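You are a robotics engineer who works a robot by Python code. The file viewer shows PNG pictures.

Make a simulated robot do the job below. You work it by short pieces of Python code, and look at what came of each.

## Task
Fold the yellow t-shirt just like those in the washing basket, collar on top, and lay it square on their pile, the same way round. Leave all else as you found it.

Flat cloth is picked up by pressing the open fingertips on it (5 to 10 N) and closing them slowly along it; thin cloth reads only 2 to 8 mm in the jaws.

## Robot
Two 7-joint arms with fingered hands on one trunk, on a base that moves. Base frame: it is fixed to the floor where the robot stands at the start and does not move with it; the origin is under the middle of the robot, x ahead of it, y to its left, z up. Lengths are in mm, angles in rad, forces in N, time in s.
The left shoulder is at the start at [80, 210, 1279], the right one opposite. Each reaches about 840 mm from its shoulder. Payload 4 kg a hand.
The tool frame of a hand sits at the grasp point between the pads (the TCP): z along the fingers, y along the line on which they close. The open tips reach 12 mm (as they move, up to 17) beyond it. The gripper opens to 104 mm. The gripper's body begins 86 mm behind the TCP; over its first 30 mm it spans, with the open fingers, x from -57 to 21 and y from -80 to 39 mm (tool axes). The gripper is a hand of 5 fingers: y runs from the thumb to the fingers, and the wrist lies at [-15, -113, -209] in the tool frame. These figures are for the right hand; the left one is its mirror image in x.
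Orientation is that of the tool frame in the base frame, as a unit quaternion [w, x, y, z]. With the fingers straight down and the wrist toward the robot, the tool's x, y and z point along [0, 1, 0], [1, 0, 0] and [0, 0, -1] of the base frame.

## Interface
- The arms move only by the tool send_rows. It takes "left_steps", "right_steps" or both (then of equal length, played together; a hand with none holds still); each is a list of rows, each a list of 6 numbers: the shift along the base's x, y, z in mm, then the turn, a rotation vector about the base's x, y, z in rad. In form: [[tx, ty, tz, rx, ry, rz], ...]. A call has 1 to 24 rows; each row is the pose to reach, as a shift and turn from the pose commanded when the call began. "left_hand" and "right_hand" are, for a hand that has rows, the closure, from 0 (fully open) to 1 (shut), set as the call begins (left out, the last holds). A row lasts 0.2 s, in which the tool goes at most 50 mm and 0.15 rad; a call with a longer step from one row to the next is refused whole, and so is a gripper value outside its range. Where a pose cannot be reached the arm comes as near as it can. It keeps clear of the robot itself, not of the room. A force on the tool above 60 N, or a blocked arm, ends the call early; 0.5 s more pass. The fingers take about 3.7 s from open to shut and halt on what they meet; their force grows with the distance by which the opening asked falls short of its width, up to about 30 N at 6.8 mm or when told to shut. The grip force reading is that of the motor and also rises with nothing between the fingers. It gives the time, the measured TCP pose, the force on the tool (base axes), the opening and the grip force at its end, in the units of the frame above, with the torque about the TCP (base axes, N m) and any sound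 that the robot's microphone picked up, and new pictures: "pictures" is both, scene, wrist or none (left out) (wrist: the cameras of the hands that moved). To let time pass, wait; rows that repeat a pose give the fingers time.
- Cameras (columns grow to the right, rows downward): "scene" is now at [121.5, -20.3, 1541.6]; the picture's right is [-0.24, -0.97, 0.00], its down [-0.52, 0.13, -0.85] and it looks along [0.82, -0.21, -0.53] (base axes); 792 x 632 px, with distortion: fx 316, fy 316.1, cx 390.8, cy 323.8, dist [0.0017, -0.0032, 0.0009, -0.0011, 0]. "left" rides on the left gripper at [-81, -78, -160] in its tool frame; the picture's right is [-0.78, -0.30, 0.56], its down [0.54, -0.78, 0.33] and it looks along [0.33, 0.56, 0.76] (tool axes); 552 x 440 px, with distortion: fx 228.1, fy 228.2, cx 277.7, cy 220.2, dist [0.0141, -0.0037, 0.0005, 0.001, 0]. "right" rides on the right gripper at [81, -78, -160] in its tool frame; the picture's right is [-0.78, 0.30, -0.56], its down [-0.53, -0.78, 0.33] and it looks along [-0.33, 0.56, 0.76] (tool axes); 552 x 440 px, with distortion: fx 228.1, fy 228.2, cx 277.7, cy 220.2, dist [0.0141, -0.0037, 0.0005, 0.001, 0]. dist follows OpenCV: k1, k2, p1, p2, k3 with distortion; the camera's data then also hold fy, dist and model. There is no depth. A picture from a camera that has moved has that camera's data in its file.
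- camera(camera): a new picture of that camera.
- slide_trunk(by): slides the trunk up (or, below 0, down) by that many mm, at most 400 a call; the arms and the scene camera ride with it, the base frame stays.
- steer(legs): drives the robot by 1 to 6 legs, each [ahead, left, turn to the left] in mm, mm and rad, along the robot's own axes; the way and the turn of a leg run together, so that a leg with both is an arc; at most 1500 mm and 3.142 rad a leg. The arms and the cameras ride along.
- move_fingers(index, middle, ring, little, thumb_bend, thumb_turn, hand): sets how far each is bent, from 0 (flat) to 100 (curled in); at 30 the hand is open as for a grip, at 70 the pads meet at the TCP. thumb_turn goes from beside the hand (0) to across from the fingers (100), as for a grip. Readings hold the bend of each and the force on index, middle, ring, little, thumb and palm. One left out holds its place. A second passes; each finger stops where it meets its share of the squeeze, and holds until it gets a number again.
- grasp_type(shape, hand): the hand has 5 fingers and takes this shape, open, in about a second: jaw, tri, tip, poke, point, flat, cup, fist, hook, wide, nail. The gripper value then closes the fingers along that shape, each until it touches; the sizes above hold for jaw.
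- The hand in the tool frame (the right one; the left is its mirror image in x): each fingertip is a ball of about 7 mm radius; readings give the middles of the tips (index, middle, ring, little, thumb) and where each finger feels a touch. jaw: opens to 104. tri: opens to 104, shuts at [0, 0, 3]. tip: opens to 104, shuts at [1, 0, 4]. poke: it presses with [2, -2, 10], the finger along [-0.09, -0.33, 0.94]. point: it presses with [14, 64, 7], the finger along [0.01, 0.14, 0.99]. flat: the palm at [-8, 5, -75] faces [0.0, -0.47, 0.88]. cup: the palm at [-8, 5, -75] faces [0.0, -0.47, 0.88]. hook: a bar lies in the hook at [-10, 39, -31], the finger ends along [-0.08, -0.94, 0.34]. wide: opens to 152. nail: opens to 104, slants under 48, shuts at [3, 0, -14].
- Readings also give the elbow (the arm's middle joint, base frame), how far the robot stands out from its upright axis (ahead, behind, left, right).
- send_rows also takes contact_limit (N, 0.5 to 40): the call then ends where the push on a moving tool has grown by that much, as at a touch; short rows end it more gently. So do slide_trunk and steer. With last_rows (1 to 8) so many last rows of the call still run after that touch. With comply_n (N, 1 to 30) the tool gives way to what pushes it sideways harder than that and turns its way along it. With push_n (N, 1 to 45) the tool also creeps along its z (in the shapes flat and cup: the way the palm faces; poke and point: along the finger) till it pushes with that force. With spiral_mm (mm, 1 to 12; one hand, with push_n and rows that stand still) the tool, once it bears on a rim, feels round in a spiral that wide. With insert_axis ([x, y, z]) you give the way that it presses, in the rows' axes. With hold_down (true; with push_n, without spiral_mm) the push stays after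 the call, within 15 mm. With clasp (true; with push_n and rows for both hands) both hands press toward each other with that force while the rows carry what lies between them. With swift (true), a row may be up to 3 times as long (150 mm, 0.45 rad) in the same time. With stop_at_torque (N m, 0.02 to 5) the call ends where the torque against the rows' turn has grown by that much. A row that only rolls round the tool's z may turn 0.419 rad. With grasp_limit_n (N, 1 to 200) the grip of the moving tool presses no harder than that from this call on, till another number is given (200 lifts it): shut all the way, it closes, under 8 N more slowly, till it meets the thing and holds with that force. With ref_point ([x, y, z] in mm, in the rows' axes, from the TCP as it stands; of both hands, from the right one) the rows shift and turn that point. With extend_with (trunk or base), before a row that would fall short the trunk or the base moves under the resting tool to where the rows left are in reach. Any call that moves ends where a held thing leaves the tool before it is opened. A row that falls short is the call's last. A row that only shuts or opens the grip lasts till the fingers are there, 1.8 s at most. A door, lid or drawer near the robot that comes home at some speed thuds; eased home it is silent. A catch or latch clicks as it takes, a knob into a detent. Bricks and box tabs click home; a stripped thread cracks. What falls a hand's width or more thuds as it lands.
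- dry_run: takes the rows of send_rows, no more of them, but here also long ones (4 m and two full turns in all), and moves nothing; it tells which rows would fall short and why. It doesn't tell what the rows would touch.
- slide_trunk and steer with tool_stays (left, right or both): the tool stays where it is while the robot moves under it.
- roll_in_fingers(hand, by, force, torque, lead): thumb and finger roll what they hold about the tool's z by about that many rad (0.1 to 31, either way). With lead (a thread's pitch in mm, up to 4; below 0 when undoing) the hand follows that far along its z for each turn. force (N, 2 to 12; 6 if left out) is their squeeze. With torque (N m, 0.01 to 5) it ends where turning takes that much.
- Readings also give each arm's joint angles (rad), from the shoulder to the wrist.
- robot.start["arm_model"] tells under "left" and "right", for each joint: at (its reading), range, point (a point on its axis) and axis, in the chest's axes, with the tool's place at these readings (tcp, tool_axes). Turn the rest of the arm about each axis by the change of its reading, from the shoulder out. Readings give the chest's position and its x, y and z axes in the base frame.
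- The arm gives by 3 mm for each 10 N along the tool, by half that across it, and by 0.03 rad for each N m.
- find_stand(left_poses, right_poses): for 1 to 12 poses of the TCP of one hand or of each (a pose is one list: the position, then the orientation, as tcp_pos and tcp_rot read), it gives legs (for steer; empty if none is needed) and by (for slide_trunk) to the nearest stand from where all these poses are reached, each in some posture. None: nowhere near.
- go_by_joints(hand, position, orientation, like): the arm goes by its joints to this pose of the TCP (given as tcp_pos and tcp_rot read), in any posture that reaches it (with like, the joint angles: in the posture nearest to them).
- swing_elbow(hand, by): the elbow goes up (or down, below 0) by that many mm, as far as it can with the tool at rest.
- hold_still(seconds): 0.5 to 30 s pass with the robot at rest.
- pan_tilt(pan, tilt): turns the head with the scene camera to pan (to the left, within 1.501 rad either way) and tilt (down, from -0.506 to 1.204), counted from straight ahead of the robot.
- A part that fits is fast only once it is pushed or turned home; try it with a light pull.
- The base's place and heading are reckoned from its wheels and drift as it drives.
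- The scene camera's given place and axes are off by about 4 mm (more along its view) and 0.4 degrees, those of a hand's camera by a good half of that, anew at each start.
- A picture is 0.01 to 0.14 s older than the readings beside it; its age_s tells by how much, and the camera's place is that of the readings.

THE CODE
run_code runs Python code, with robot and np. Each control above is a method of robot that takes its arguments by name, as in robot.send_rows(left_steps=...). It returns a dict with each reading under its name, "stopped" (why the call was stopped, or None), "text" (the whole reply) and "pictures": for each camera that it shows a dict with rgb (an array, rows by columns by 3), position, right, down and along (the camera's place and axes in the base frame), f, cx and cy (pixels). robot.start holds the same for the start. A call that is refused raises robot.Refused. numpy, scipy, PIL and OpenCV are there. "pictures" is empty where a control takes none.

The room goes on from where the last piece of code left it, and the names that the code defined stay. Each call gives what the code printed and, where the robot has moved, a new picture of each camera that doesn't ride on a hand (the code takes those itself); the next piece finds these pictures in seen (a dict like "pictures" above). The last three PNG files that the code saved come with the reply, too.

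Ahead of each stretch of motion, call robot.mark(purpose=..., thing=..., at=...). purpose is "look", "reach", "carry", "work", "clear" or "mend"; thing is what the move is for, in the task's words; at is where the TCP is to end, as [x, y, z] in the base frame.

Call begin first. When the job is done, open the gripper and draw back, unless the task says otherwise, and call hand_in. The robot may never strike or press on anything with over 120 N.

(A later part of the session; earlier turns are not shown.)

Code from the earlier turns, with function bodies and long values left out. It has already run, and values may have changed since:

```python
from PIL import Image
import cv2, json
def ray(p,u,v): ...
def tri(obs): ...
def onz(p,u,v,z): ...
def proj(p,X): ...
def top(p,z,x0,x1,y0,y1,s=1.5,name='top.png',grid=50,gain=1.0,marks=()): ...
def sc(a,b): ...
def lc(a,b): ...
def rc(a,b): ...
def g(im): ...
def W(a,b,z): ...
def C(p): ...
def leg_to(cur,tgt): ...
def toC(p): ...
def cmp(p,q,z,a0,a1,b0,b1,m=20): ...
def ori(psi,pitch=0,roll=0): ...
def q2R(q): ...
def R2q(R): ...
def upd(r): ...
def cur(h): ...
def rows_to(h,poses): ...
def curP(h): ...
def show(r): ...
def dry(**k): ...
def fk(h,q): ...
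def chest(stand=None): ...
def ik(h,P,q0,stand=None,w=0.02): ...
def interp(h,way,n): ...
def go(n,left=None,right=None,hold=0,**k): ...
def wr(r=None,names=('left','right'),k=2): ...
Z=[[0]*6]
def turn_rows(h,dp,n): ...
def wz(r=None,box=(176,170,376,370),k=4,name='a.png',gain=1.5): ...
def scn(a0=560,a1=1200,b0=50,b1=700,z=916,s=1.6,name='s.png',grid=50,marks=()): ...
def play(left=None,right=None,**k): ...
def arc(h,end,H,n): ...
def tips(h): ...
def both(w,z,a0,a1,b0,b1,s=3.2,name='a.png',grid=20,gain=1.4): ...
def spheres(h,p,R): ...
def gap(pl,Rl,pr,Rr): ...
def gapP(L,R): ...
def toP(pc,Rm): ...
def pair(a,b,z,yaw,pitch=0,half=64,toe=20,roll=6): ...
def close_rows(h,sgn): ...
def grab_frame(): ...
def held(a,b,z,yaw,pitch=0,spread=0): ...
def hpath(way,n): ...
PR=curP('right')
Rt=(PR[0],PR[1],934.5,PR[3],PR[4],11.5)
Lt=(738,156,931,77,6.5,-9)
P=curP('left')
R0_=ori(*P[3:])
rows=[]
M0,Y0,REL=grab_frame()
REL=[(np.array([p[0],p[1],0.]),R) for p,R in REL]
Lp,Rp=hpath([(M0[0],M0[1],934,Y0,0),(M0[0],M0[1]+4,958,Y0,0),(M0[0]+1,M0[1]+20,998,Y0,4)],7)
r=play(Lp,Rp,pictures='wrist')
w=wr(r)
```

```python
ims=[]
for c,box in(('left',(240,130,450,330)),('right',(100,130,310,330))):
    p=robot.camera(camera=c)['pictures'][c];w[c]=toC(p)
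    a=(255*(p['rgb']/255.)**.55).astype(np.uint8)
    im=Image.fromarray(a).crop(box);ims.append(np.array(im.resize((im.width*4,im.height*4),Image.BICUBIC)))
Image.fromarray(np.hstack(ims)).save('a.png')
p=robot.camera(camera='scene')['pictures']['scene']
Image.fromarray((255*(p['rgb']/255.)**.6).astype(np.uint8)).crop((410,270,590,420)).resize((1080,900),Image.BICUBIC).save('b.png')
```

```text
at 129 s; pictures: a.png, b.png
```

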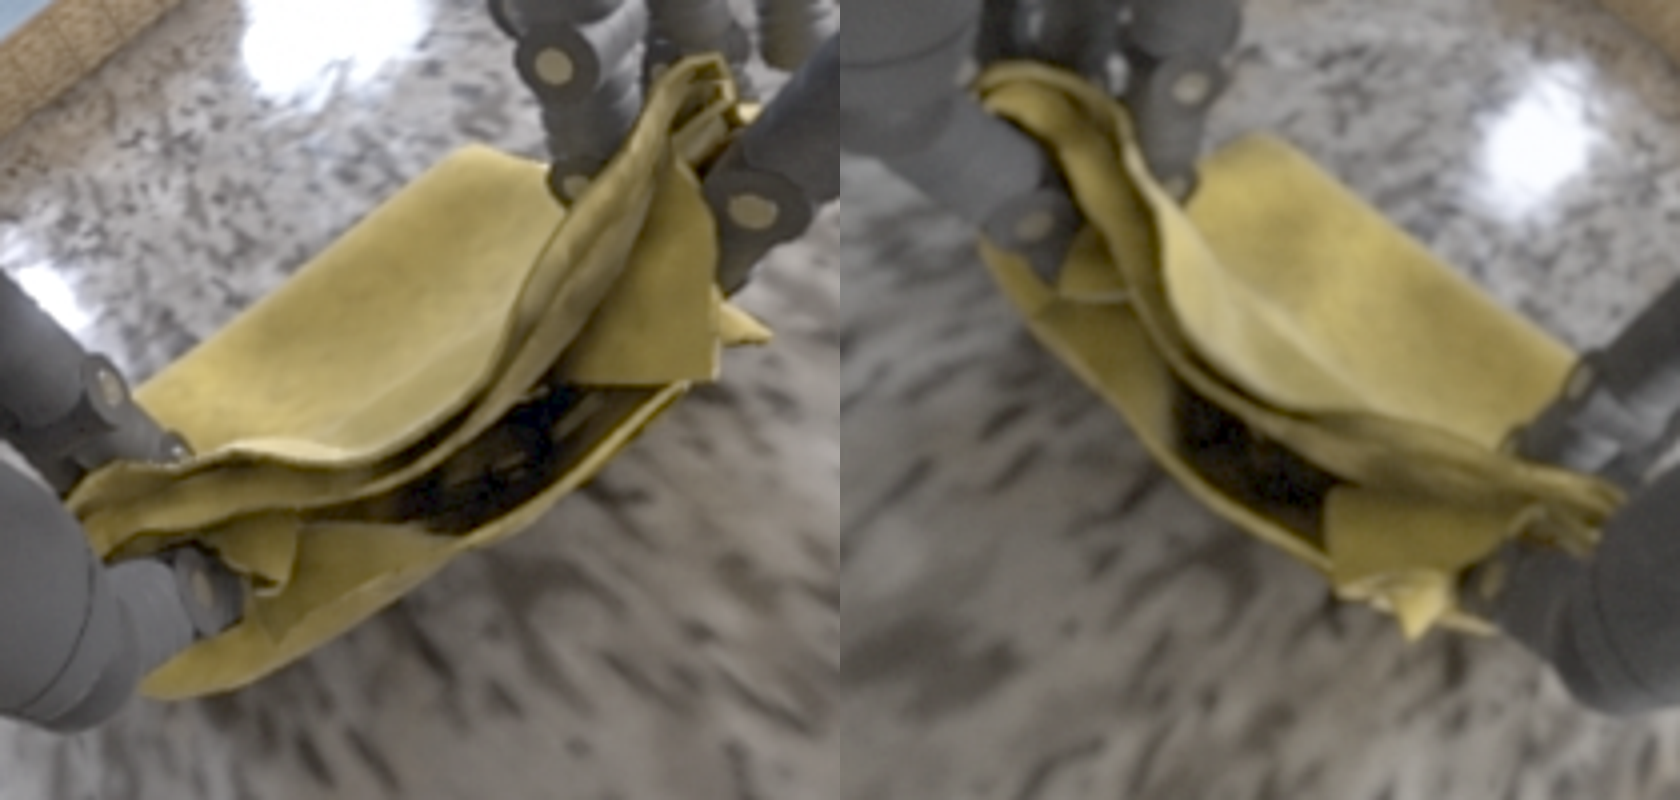

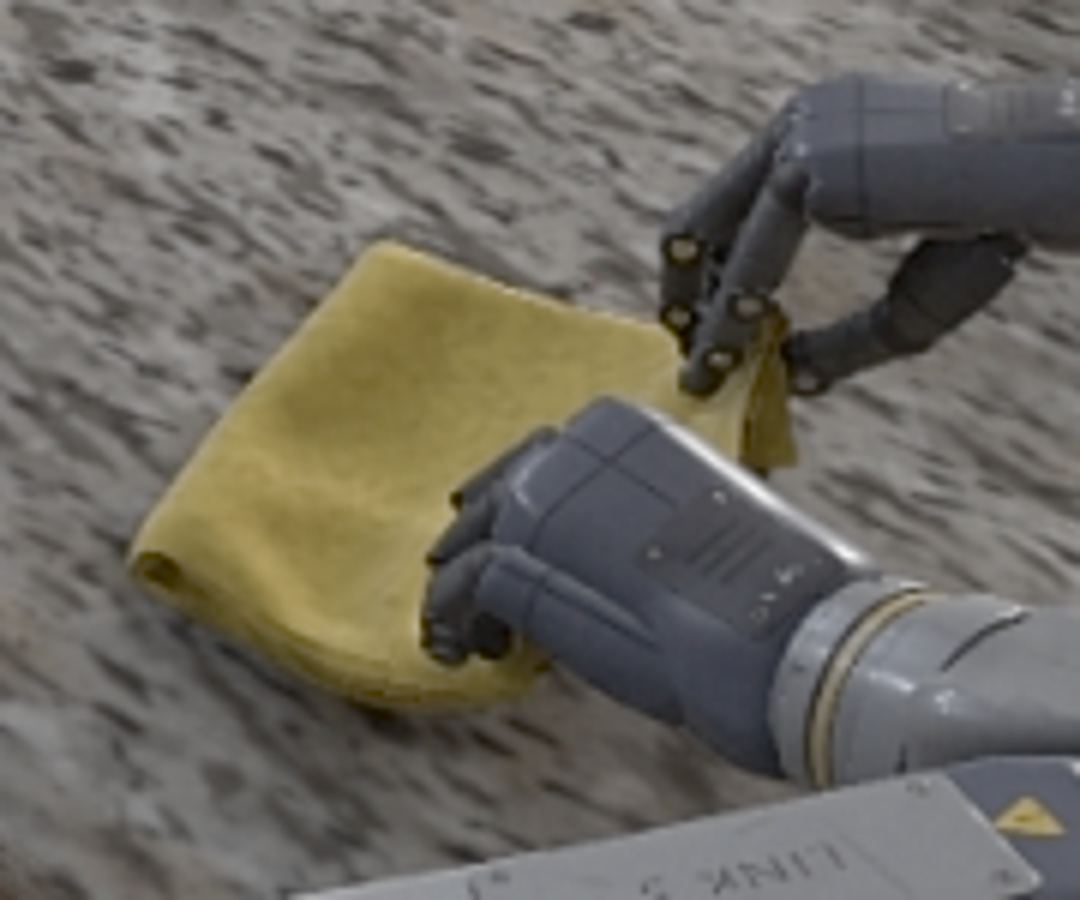

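```python
def lz(u,v): return (w['left'],240+u/4-.5,130+v/4-.5)
def rz(u,v): return (w['right'],100+(u-840)/4-.5,130+v/4-.5)
print('corner',tri([lz(140,690),rz(980,235)]))
print('neck near',tri([lz(272,640),rz(1027,325)]))
print('neck far',tri([lz(772,337),rz(1412,640)]))
print('flap tip',tri([lz(285,592),rz(1058,295)]))
print('flap far',tri([lz(718,380),rz(1340,597)]))
print(tips('left'),tips('right'))
```

```text
corner (array([717.1, 192.5, 967.3]), [3.1, 3.1])
neck near (array([750. , 170.4, 982.4]), [3.5, 3.5])
neck far (array([849.9, 157.7, 987.9]), [1.9, 1.9])
flap tip (array([758.1, 165.7, 999.8]), [1.8, 1.8])
flap far (array([834. , 151.1, 996.5]), [2.1, 2.1])
[[751.4 202.2 991.9]
 [735.6 206.9 988.5]
 [717.8 203.9 990.4]
 [700.6 211.4 998.8]
 [743.4 188.2 985.5]] [[ 850.6  190.2  994.9]
 [ 867.9  196.8  993. ]
 [ 885.6  196.2  992.9]
 [ 902.7  196.4 1001.8]
 [ 858.9  175.8  991.5]]
at 129 s; pictures: none, as the robot has not moved
```

```python
Lp,Rp=hpath([(801.5,194.6,996,Y0,4),(804,235,1055,Y0,8),(807,290,1095,Y0,10),(808,315,1118,Y0-4,10)],10)
dry(left=Lp,right=Rp)
r=play(Lp,Rp,pictures='wrist');print(r['left_fingertips'],r['right_fingertips'],r['left_joint angles'],r['right_joint angles'])
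def look3(boxes=((200,110,470,380),(80,110,350,380)),sbox=None,k=3):
    ims=[];out={}
    for c,box in zip(('left','right'),boxes):
        p=robot.camera(camera=c)['pictures'][c];out[c]=toC(p)
        im=Image.fromarray((255*(p['rgb']/255.)**.6).astype(np.uint8)).crop(box);ims.append(np.array(im.resize((im.width*k,im.height*k),Image.BICUBIC)))
    Image.fromarray(np.hstack(ims)).save('a.png')
    p=robot.camera(camera='scene')['pictures']['scene'];out['scene']=toC(p)
    if sbox:
        im=Image.fromarray((255*(p['rgb']/255.)**.65).astype(np.uint8)).crop(sbox);im.resize((im.width*5,im.height*5),Image.BICUBIC).save('b.png')
    return out
w=look3(sbox=(380,210,600,420))
```

```text
every row is in reach
left fingertips at the last pose, as now bent (base frame): [[824.0, 58.0, 1115.0], [811.0, 69.0, 1113.0], [794.0, 73.0, 1114.0], [781.0, 86.0, 1124.0], [812.0, 49.0, 1109.0]]
right fingertips at the last pose, as now bent (base frame): [[909.0, 10.0, 1115.0], [927.0, 9.0, 1115.0], [943.0, 2.0, 1114.0], [959.0, -6.0, 1124.0], [911.0, -7.0, 1111.0]]
t 131.9 stopped None
left [ 752.1  325.9 1117.9   72.9   25.5   -8. ] F [-1.0, -0.9, -1.2] w 0.0 gf 29.8 ff [0.0, 0.0, 0.1, 0.0, 0.0, 0.0] elb [ 438.2  246.8 1062. ]
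right [ 863.7  303.5 1117.4   99.1   20.9    8.1] F [-0.1, 0.0, 0.2] w 0.0 gf 29.8 ff [0.0, 0.0, 0.1, 0.0, 0.0, 0.0] elb [ 705.9  -23.2 1148. ]
[[-6.6, 1.6, 4.0], [9.8, 1.2, 4.2], [25.7, -4.7, -2.3], [42.9, 1.4, -11.7], [-2.3, -15.3, 3.4]] [[7.0, 3.6, 5.2], [-11.3, 7.6, 3.9], [-28.1, 1.6, 0.3], [-42.9, 0.7, -12.1], [2.2, -12.5, 3.3]] [-0.916, 0.833, 0.045, 1.37, -1.215, -1.831, 1.131] [0.363, 1.175, -0.583, 0.892, 1.536, -1.539, -0.965]
at 132 s; pictures: scene, a.png, b.png
```

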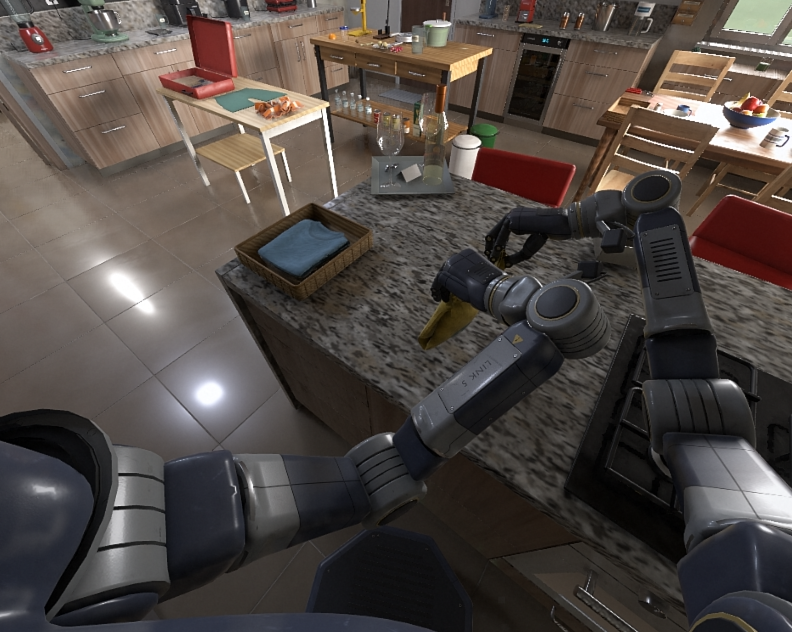

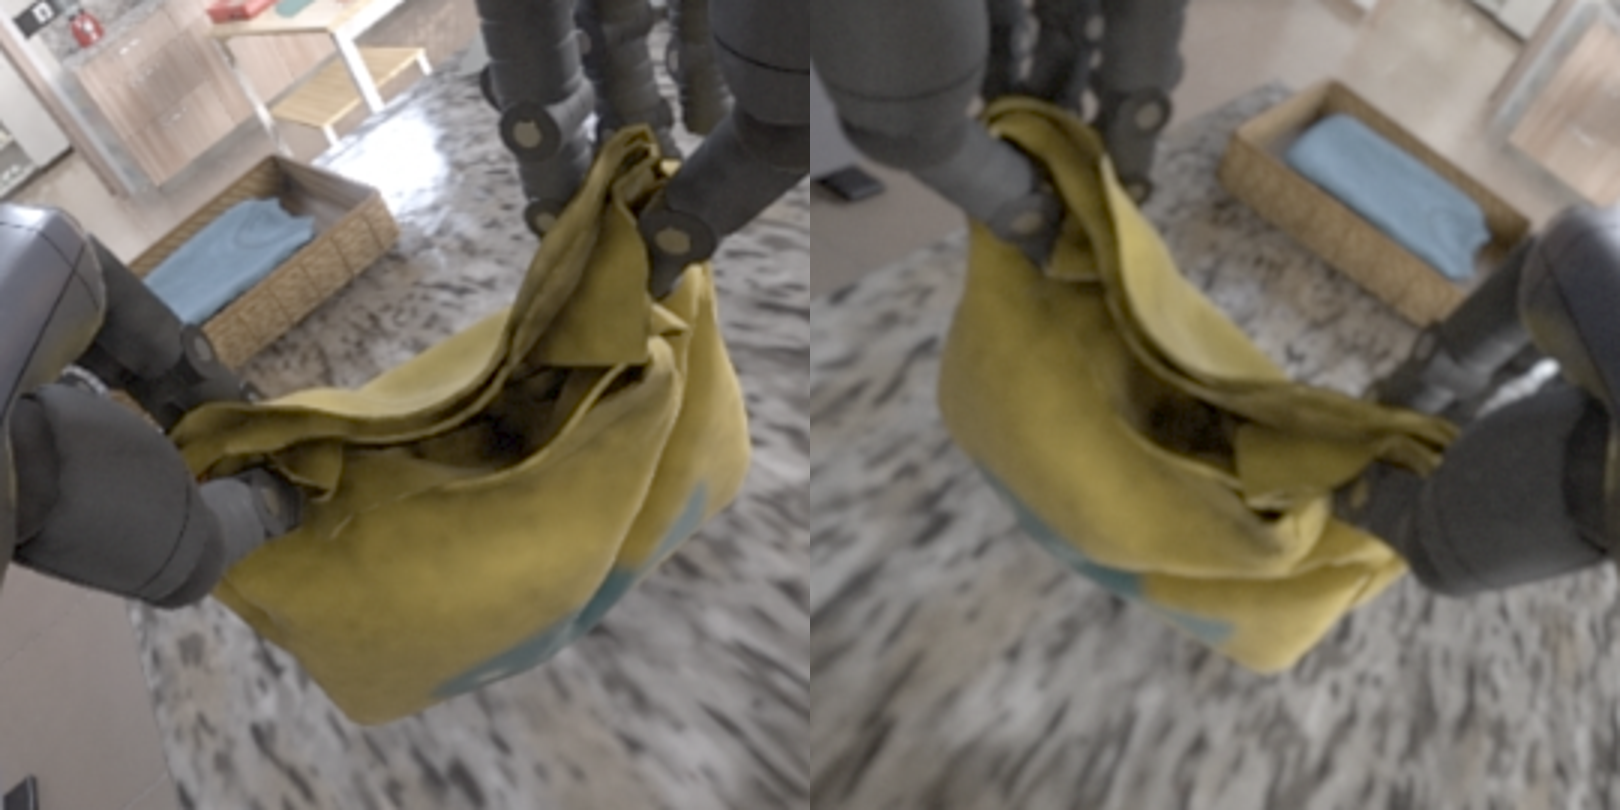

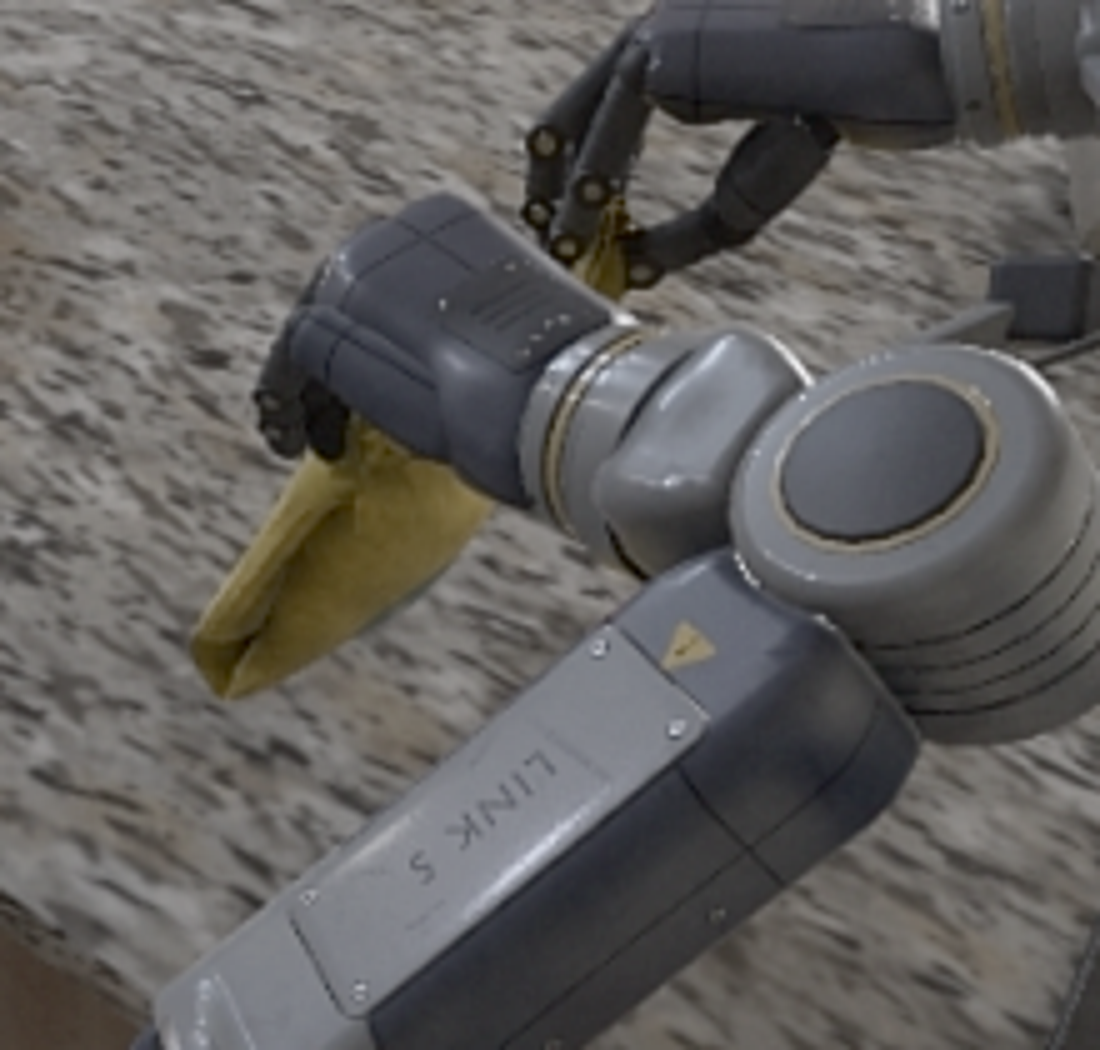

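```python
def avg(c,n=4):
    ps=[robot.camera(camera=c)['pictures'][c] for _ in range(n)];p=dict(ps[-1]);p['rgb']=np.mean([q['rgb'] for q in ps],0).astype(np.uint8);return toC(p)
wl,wr_=avg('left'),avg('right')
def enh(p,box,k):
    im=Image.fromarray(p['rgb']).crop(box);a=np.array(im.resize((im.width*k,im.height*k),Image.BICUBIC))
    lab=cv2.cvtColor(a,cv2.COLOR_RGB2LAB);lab[...,0]=cv2.createCLAHE(4,(4,4)).apply(lab[...,0]);return cv2.cvtColor(lab,cv2.COLOR_LAB2RGB)
Image.fromarray(enh(wl,(240,140,460,360),5)).save('a.png');Image.fromarray(enh(wr_,(110,130,330,350),5)).save('b.png')
def lz(u,v): return (wl,200+u/3-.5,110+v/3-.5)
def rz(u,v): return (wr_,80+(u-810)/3-.5,110+v/3-.5)
print('bottom near',tri([lz(370,722),rz(940,400)]),'bottom far',tri([lz(750,470),rz(1270,670)]))
print(tips('left'),tips('right'))
```

```text
bottom near (array([ 726.5,  316.3, 1005.8]), [0.3, 0.3]) bottom far (array([883.6, 305.4, 993.3]), [2.0, 2.0])
[[ 759.7  326.4 1115.8]
 [ 744.4  331.9 1113.4]
 [ 726.4  329.9 1114.7]
 [ 709.6  337.8 1123.6]
 [ 751.   313.1 1108.6]] [[ 855.4  307.1 1114.8]
 [ 872.8  314.1 1115. ]
 [ 890.7  310.9 1114. ]
 [ 907.6  309.  1123.2]
 [ 862.8  292.6 1110.2]]
at 132 s; pictures: a.png, b.png
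```

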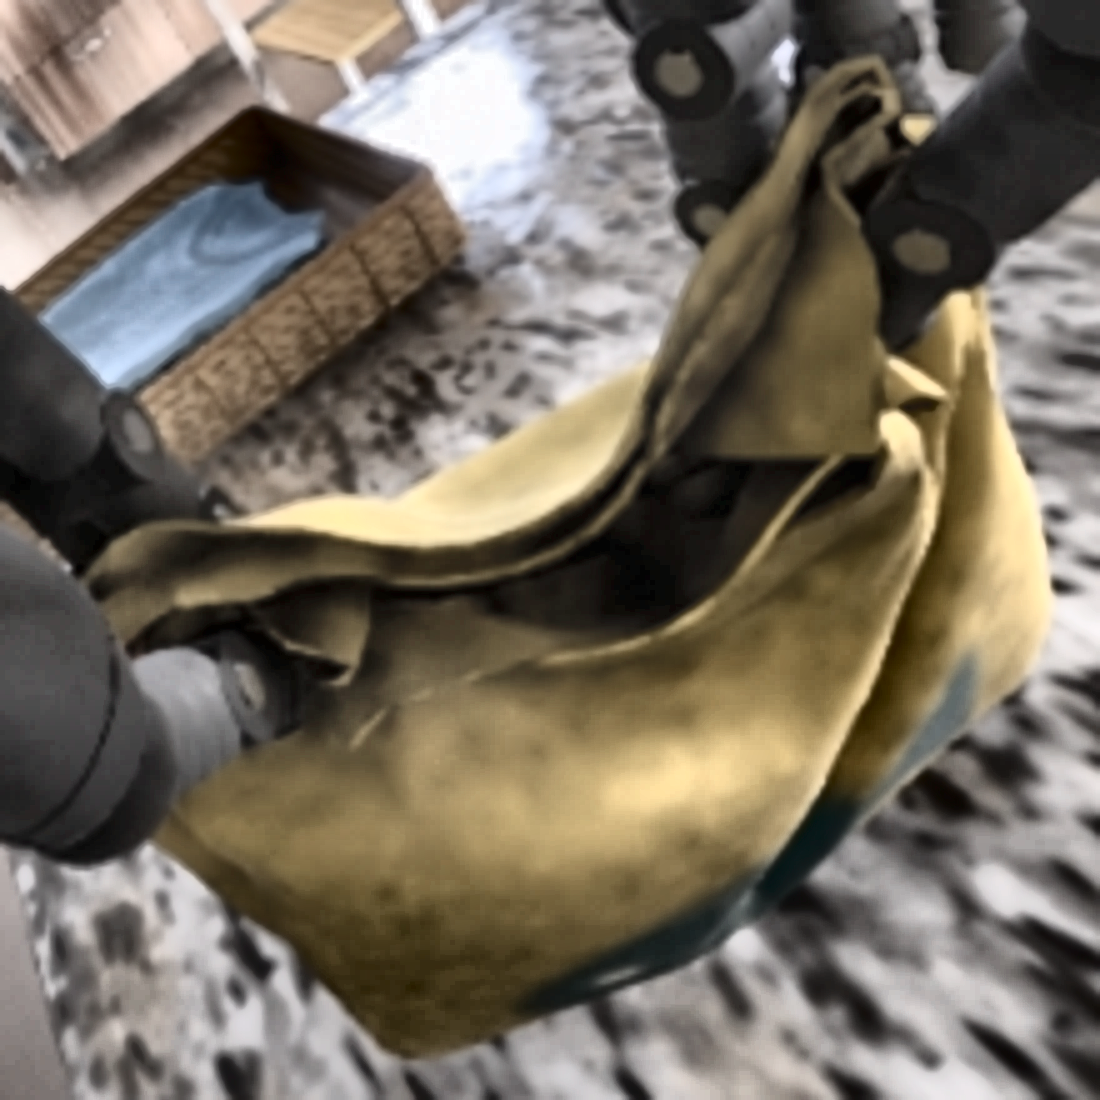

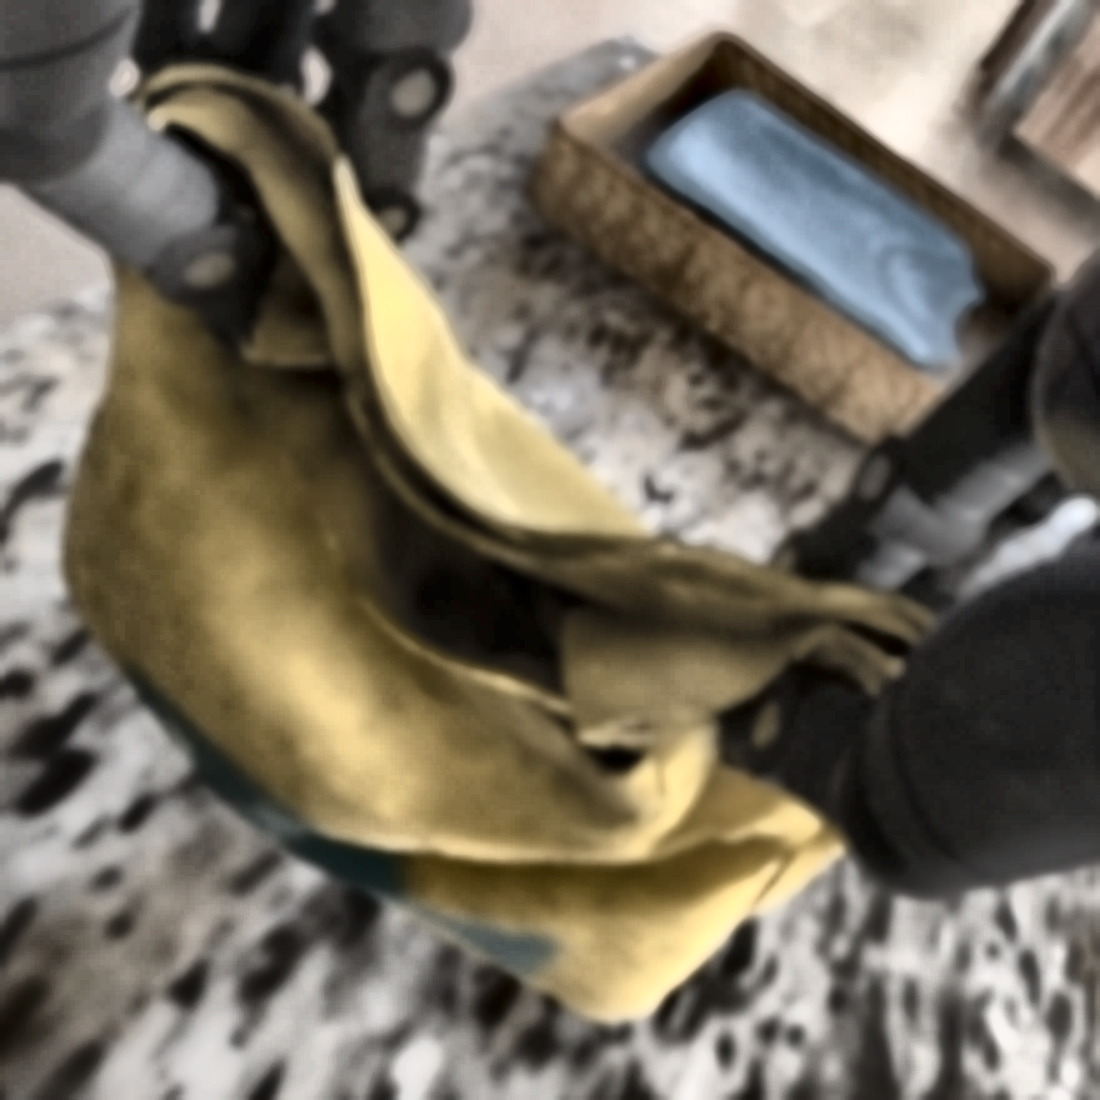

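```python
print([onz(w['scene'],425,349,z) for z in(920,935,950)])
for zt in(1340,1390,1440):
  for ar in(230,260):
    stand=(ar,830,0,zt);print(stand)
    ql=np.array([0.8,0.9,-0.8,1.9,0.7,-1.7,0.3]);qr=ql*np.array([1,1,1,1,1,1,1.])
    for pose in[(700,830,1180,0,10),(700,830,1140,0,5),(790,830,1060,0,-10),(865,830,995,0,-25),(960,830,985,0,-12)]:
        L,R=held(*pose,5);a=ik('left',L,ql,stand);b=ik('right',R,qr,stand);print('  ',pose,a[0],a[1],b[0],b[1],a[2],gapP(L,R)[0])
```

```text
[array([726.4, 357.6, 920. ]), array([717.2, 353. , 935. ]), array([708.1, 348.5, 950. ])]
(230, 830, 0, 1340)
   (700, 830, 1180, 0, 10) [ 0.54  0.61 -1.07  2.24  0.08 -1.5   0.69] 0.0 [ 0.61  0.68 -0.95  2.17  0.48 -1.44  0.45] 0.0 [ 439.5 1139.3 1090.1] 29
   (700, 830, 1140, 0, 5) [ 0.59  0.52 -1.11  2.18  0.08 -1.46  0.65] 0.0 [ 0.65  0.59 -1.    2.12  0.47 -1.41  0.41] 0.0 [ 415.1 1132.9 1076.3] 29
   (790, 830, 1060, 0, -10) [ 0.44  0.71 -0.96  1.66  0.37 -1.31  0.61] 0.0 [ 0.47  0.76 -0.89  1.55  0.68 -1.28  0.32] 0.0 [ 469.  1133.9 1105.8] 29
   (865, 830, 995, 0, -25) [ 0.21  0.95 -0.84  0.99  0.64 -1.19  0.46] 0.0 [ 0.18  1.   -0.73  0.8   0.9  -1.2   0.09] 0.0 [ 535.6 1102.5 1155.9] 29
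   (960, 830, 985, 0, -12) [ 0.07  1.07 -0.8   0.59  0.66 -0.78  0.31] 0.0 [-0.01  1.19 -0.58  0.26  0.98 -0.83 -0.28] 0.0 [ 561.8 1070.  1184. ] 29
(260, 830, 0, 1340)
   (700, 830, 1180, 0, 10) [ 0.57  0.57 -1.13  2.34  0.02 -1.57  0.7 ] 0.0 [ 0.65  0.62 -0.99  2.28  0.44 -1.5   0.47] 0.0 [ 457.2 1136.8 1083. ] 29
   (700, 830, 1140, 0, 5) [ 0.64  0.45 -1.18  2.28  0.02 -1.5   0.64] 0.0 [ 0.7   0.52 -1.05  2.22  0.43 -1.46  0.41] 0.0 [ 424.9 1127.  1066.9] 29
   (790, 830, 1060, 0, -10) [ 0.49  0.64 -1.    1.77  0.32 -1.36  0.63] 0.0 [ 0.53  0.69 -0.92  1.67  0.65 -1.33  0.34] 0.0 [ 479.3 1134.4 1093.6] 29
   (865, 830, 995, 0, -25) [ 0.27  0.87 -0.87  1.16  0.6  -1.25  0.51] 0.0 [ 0.26  0.92 -0.78  1.    0.86 -1.25  0.17] 0.0 [ 546.8 1113.6 1138.6] 29
   (960, 830, 985, 0, -12) [ 0.15  0.97 -0.84  0.82  0.57 -0.87  0.41] 0.0 [ 0.11  1.04 -0.7   0.6   0.91 -0.9  -0.09] 0.0 [ 571.7 1090.5 1159.9] 29
(230, 830, 0, 1390)
   (700, 830, 1180, 0, 10) [ 0.68  0.34 -1.18  2.2  -0.07 -1.29  0.55] 0.0 [ 0.73  0.46 -1.07  2.15  0.37 -1.3   0.31] 0.0 [ 367.7 1110.9 1105.1] 29
   (700, 830, 1140, 0, 5) [ 0.7   0.24 -1.16  2.13 -0.05 -1.25  0.47] 0.0 [ 0.75  0.38 -1.09  2.07  0.38 -1.27  0.26] 0.0 [ 344.9 1094.  1097.5] 29
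   (790, 830, 1060, 0, -10) [ 0.47  0.6  -1.    1.59  0.3  -1.18  0.58] 0.0 [ 0.49  0.67 -0.93  1.48  0.64 -1.16  0.25] 0.0 [ 443.5 1127.4 1137.8] 29
   (865, 830, 995, 0, -25) [ 0.19  0.9  -0.86  0.9   0.63 -1.07  0.42] 0.0 [ 0.15  0.96 -0.73  0.69  0.91 -1.09  0.01] 0.0 [ 526.6 1096.  1193.4] 29
   (960, 830, 985, 0, -12) [ 0.    1.05 -0.78  0.42  0.71 -0.63  0.23] 0.0 [-0.07  1.2  -0.59  0.03  1.15 -0.69 -0.48] 4.4 [ 559.8 1054.1 1228.5] 29
(260, 830, 0, 1390)
   (700, 830, 1180, 0, 10) [ 0.67  0.15 -1.16  2.3  -0.16 -1.3   0.42] 0.0 [ 0.79  0.35 -1.12  2.25  0.31 -1.34  0.27] 0.0 [ 354.  1075.3 1092.6] 29
   (700, 830, 1140, 0, 5) [ 0.62  0.03 -1.03  2.22 -0.13 -1.24  0.32] 0.0 [ 0.8   0.23 -1.09  2.17  0.31 -1.32  0.17] 0.0 [ 327.1 1052.5 1090.4] 29
   (790, 830, 1060, 0, -10) [ 0.54  0.52 -1.04  1.71  0.25 -1.22  0.58] 0.0 [ 0.56  0.59 -0.97  1.61  0.6  -1.2   0.27] 0.0 [ 448.9 1125.5 1125.3] 29
   (865, 830, 995, 0, -25) [ 0.26  0.81 -0.89  1.07  0.57 -1.13  0.48] 0.0 [ 0.24  0.86 -0.79  0.9   0.86 -1.13  0.1 ] 0.0 [ 535.3 1108.2 1175.5] 29
   (960, 830, 985, 0, -12) [ 0.11  0.93 -0.84  0.69  0.58 -0.73  0.37] 0.0 [ 0.06  1.02 -0.65  0.44  0.96 -0.78 -0.22] 0.0 [ 566.8 1080.2 1201.2] 29
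(230, 830, 0, 1440)
   (700, 830, 1180, 0, 10) [ 0.61 -0.   -0.99  2.13 -0.14 -1.04  0.28] 0.0 [ 0.78  0.19 -1.06  2.09  0.29 -1.16  0.07] 0.0 [ 289.1 1046.2 1140.5] 29
   (700, 830, 1140, 0, 5) [ 0.61 -0.03 -0.95  2.05 -0.1  -1.02  0.25] 0.0 [ 0.77  0.15 -1.03  2.    0.31 -1.14  0.02] 0.0 [ 282.6 1041.2 1140.9] 29
   (790, 830, 1060, 0, -10) [ 0.49  0.52 -1.02  1.5   0.24 -1.04  0.55] 0.0 [ 0.5   0.59 -0.96  1.39  0.62 -1.03  0.19] 0.0 [ 422.4 1119.3 1174.9] 29
   (865, 830, 995, 0, -25) [ 0.15  0.86 -0.86  0.76  0.64 -0.93  0.38] 0.0 [ 0.09  0.94 -0.69  0.51  0.94 -0.96 -0.1 ] 0.0 [ 521.8 1085.8 1235.5] 29
   (960, 830, 985, 0, -12) [-0.13  1.1  -0.65  0.05  0.87 -0.43 -0.06] 0.0 [-0.07  1.12 -0.98  0.03  1.58 -0.59 -0.54] 19.2 [ 566.6 1015.7 1290.6] 29
(260, 830, 0, 1440)
   (700, 830, 1180, 0, 10) [ 0.51 -0.16 -0.86  2.22 -0.19 -1.01  0.18] 0.0 [ 0.69  0.   -0.91  2.19  0.24 -1.19 -0.07] 0.0 [ 276.8 1022.6 1146.4] 29
   (700, 830, 1140, 0, 5) [ 0.51 -0.18 -0.83  2.13 -0.14 -1.    0.16] 0.0 [ 0.68 -0.03 -0.87  2.09  0.26 -1.17 -0.11] 0.0 [ 272.2 1018.9 1147.6] 29
   (790, 830, 1060, 0, -10) [ 0.57  0.42 -1.07  1.61  0.18 -1.07  0.53] 0.0 [ 0.59  0.5  -1.01  1.52  0.56 -1.07  0.2 ] 0.0 [ 423.3 1114.2 1162.6] 29
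   (865, 830, 995, 0, -25) [ 0.23  0.77 -0.9   0.95  0.57 -0.99  0.44] 0.0 [ 0.2   0.83 -0.78  0.75  0.88 -1.01  0.01] 0.0 [ 528.1 1100.2 1216.7] 29
   (960, 830, 985, 0, -12) [ 0.04  0.92 -0.83  0.49  0.64 -0.56  0.29] 0.0 [-0.06  1.08 -0.49  0.11  1.06 -0.64 -0.51] 0.0 [ 567.2 1062.9 1248.7] 29
at 132 s; pictures: none, as the robot has not moved
```

```python
r=robot.slide_trunk(by=65);show(r);print(r['chest position'])
zc=(curP('left')[2]+curP('right')[2])/2
Lp,Rp=hpath([(808,315,zc,Y0-4,10,0),(745,325,zc,52,10,3),(682,317,zc,26,8,5)],14)
dry(left=Lp,right=Rp)
ql=np.array(r['left_joint angles'])
for L in Lp[::3]+[Lp[-1]]:
    ql,e,el=ik('left',L,ql);print(ql,e,el)
```

```text
t 133.7 stopped None
left [ 752.1  325.5 1182.5   72.9   25.5   -8. ] F [-0.1, 1.5, -2.4] w 0.0 gf 30.3 ff [0.0, 0.0, 0.0, 0.0, 0.0, 0.0] elb [ 437.9  247.7 1127. ]
right [ 863.8  304.3 1181.7   99.    20.9    8.2] F [0.4, -0.1, 1.1] w 0.0 gf 30.0 ff [0.1, 0.0, 0.0, 0.1, 0.1, 0.0] elb [ 705.9  -23.2 1213. ]
[299.6, 20.4, 1344.2]
every row is in reach
left fingertips at the last pose, as now bent (base frame): [[744.0, 131.0, 1180.0], [744.0, 147.0, 1178.0], [736.0, 164.0, 1179.0], [740.0, 182.0, 1189.0], [728.0, 135.0, 1174.0]]
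right fingertips at the last pose, as now bent (base frame): [[757.0, 22.0, 1181.0], [768.0, 7.0, 1180.0], [771.0, -10.0, 1179.0], [774.0, -27.0, 1188.0], [745.0, 11.0, 1177.0]]
[-0.91  0.8   0.05  1.43 -1.19 -1.81  1.09] 0.0 [ 433.6  250.7 1120.1]
[-0.88  0.65  0.05  1.7  -1.08 -1.71  0.9 ] 0.0 [ 404.6  270.3 1093.5]
[-0.81  0.49  0.08  1.99 -0.85 -1.6   0.66] 0.0 [ 370.   294.4 1070.8]
[-0.72  0.39  0.14  2.18 -0.53 -1.55  0.41] 0.0 [ 346.   311.7 1059.7]
[-0.62  0.35  0.21  2.28 -0.23 -1.55  0.2 ] 0.0 [ 336.2  321.3 1056. ]
[-0.6   0.34  0.23  2.29 -0.16 -1.56  0.16] 0.0 [ 335.4  323.1 1055.6]
at 134 s; pictures: scene
```

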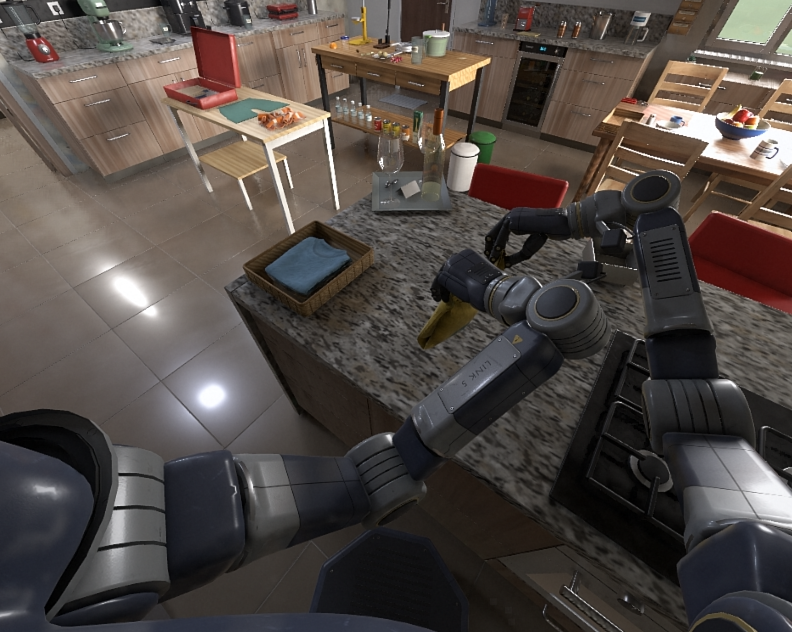

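```python
r=play(Lp,Rp);print(r['left_fingertips'],r['right_fingertips'],r['left_joint angles'],r['right_joint angles'])
w=look3(sbox=(360,230,600,480))
```

```text
t 137.3 stopped None
left [ 654.6  373.9 1183.2   19.6   23.5   -8.1] F [2.1, -2.0, 0.7] w 0.0 gf 30.0 ff [0.1, 0.0, 0.0, 0.1, 0.0, 0.0] elb [ 335.   324.2 1056. ]
right [ 708.2  261.2 1183.6   45.4   18.9    8.8] F [1.5, 2.1, 2.0] w 0.0 gf 30.2 ff [0.0, 0.1, 0.0, 0.0, 0.0, 0.1] elb [ 597.   -63.2 1092. ]
[[-5.8, 2.0, 4.5], [9.8, 1.2, 4.2], [25.7, -4.7, -2.3], [42.9, 1.4, -11.7], [-4.2, -14.4, 2.2]] [[7.0, 3.6, 5.2], [-9.0, 8.1, 5.4], [-28.1, 0.4, 0.0], [-42.9, 0.7, -12.1], [-1.1, -11.1, 3.2]] [-0.606, 0.351, 0.227, 2.29, -0.171, -1.564, 0.157] [0.524, 0.618, -0.84, 2.225, 0.456, -1.56, 0.422]
at 138 s; pictures: scene, a.png, b.png
```

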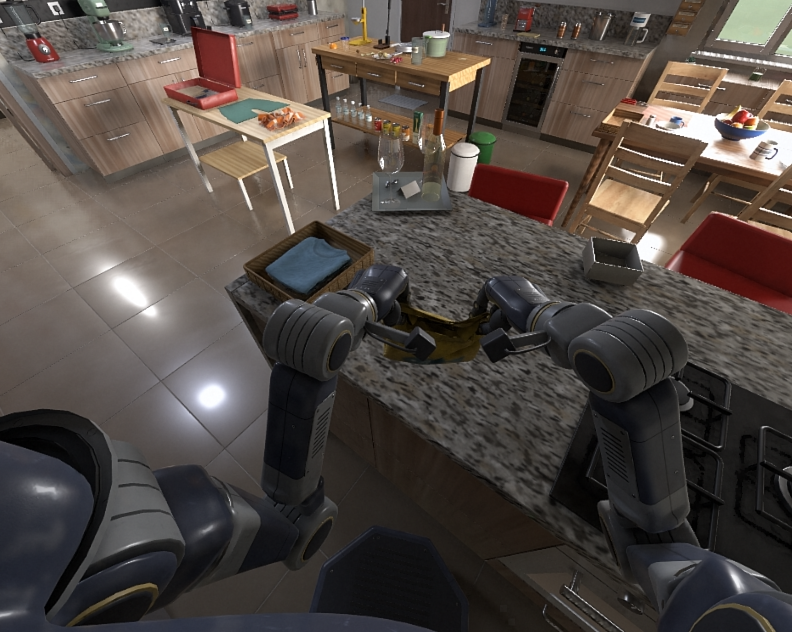

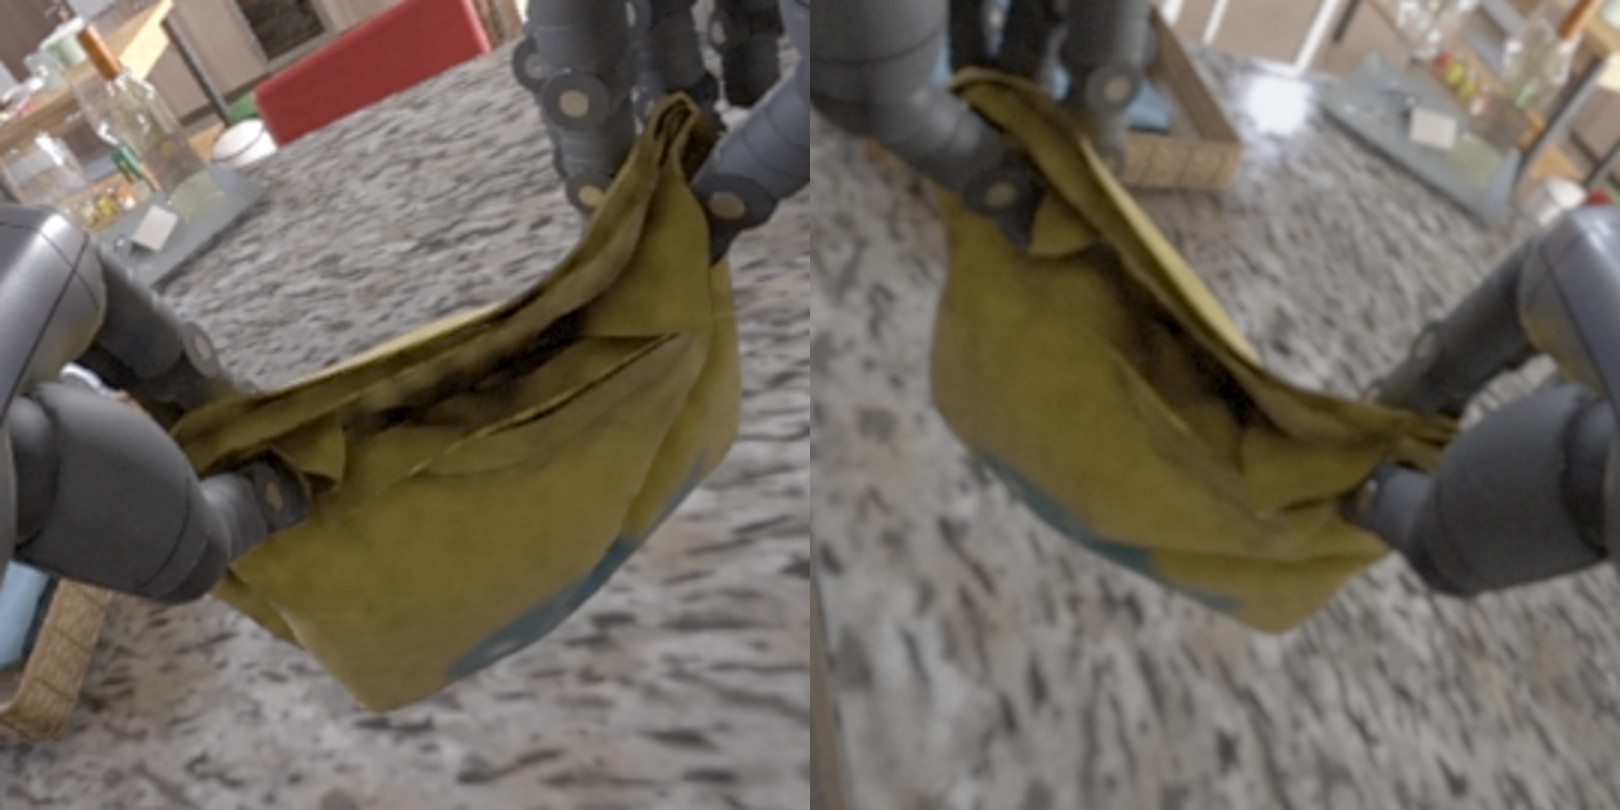

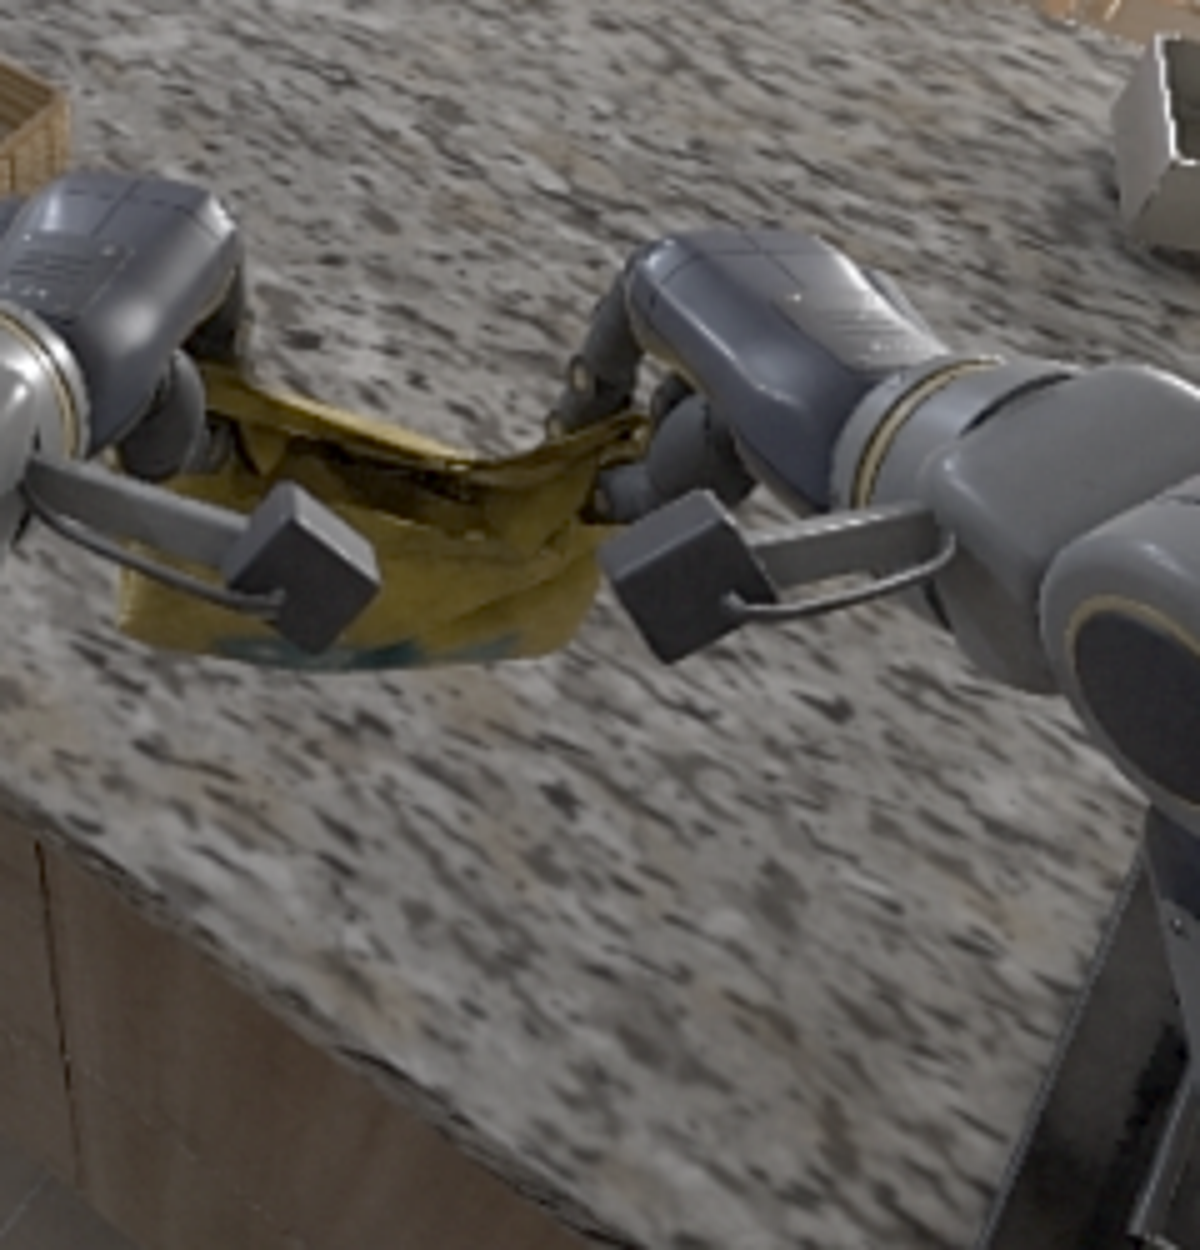

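```python
wl,wr_=avg('left'),avg('right')
Image.fromarray(enh(wl,(240,130,460,350),5)).save('a.png');Image.fromarray(enh(wr_,(110,120,330,340),5)).save('b.png')
print(tips('left'),tips('right'))
```

```text
[[ 659.8  369.  1180.7]
 [ 654.6  383.6 1178.6]
 [ 642.4  396.9 1180.1]
 [ 638.9  415.1 1188.8]
 [ 644.2  365.4 1176. ]] [[ 706.   270.  1180.9]
 [ 720.8  262.6 1179.9]
 [ 729.2  243.  1179.7]
 [ 738.9  229.4 1188.9]
 [ 702.   254.1 1176.9]]
at 138 s; pictures: a.png, b.png
```

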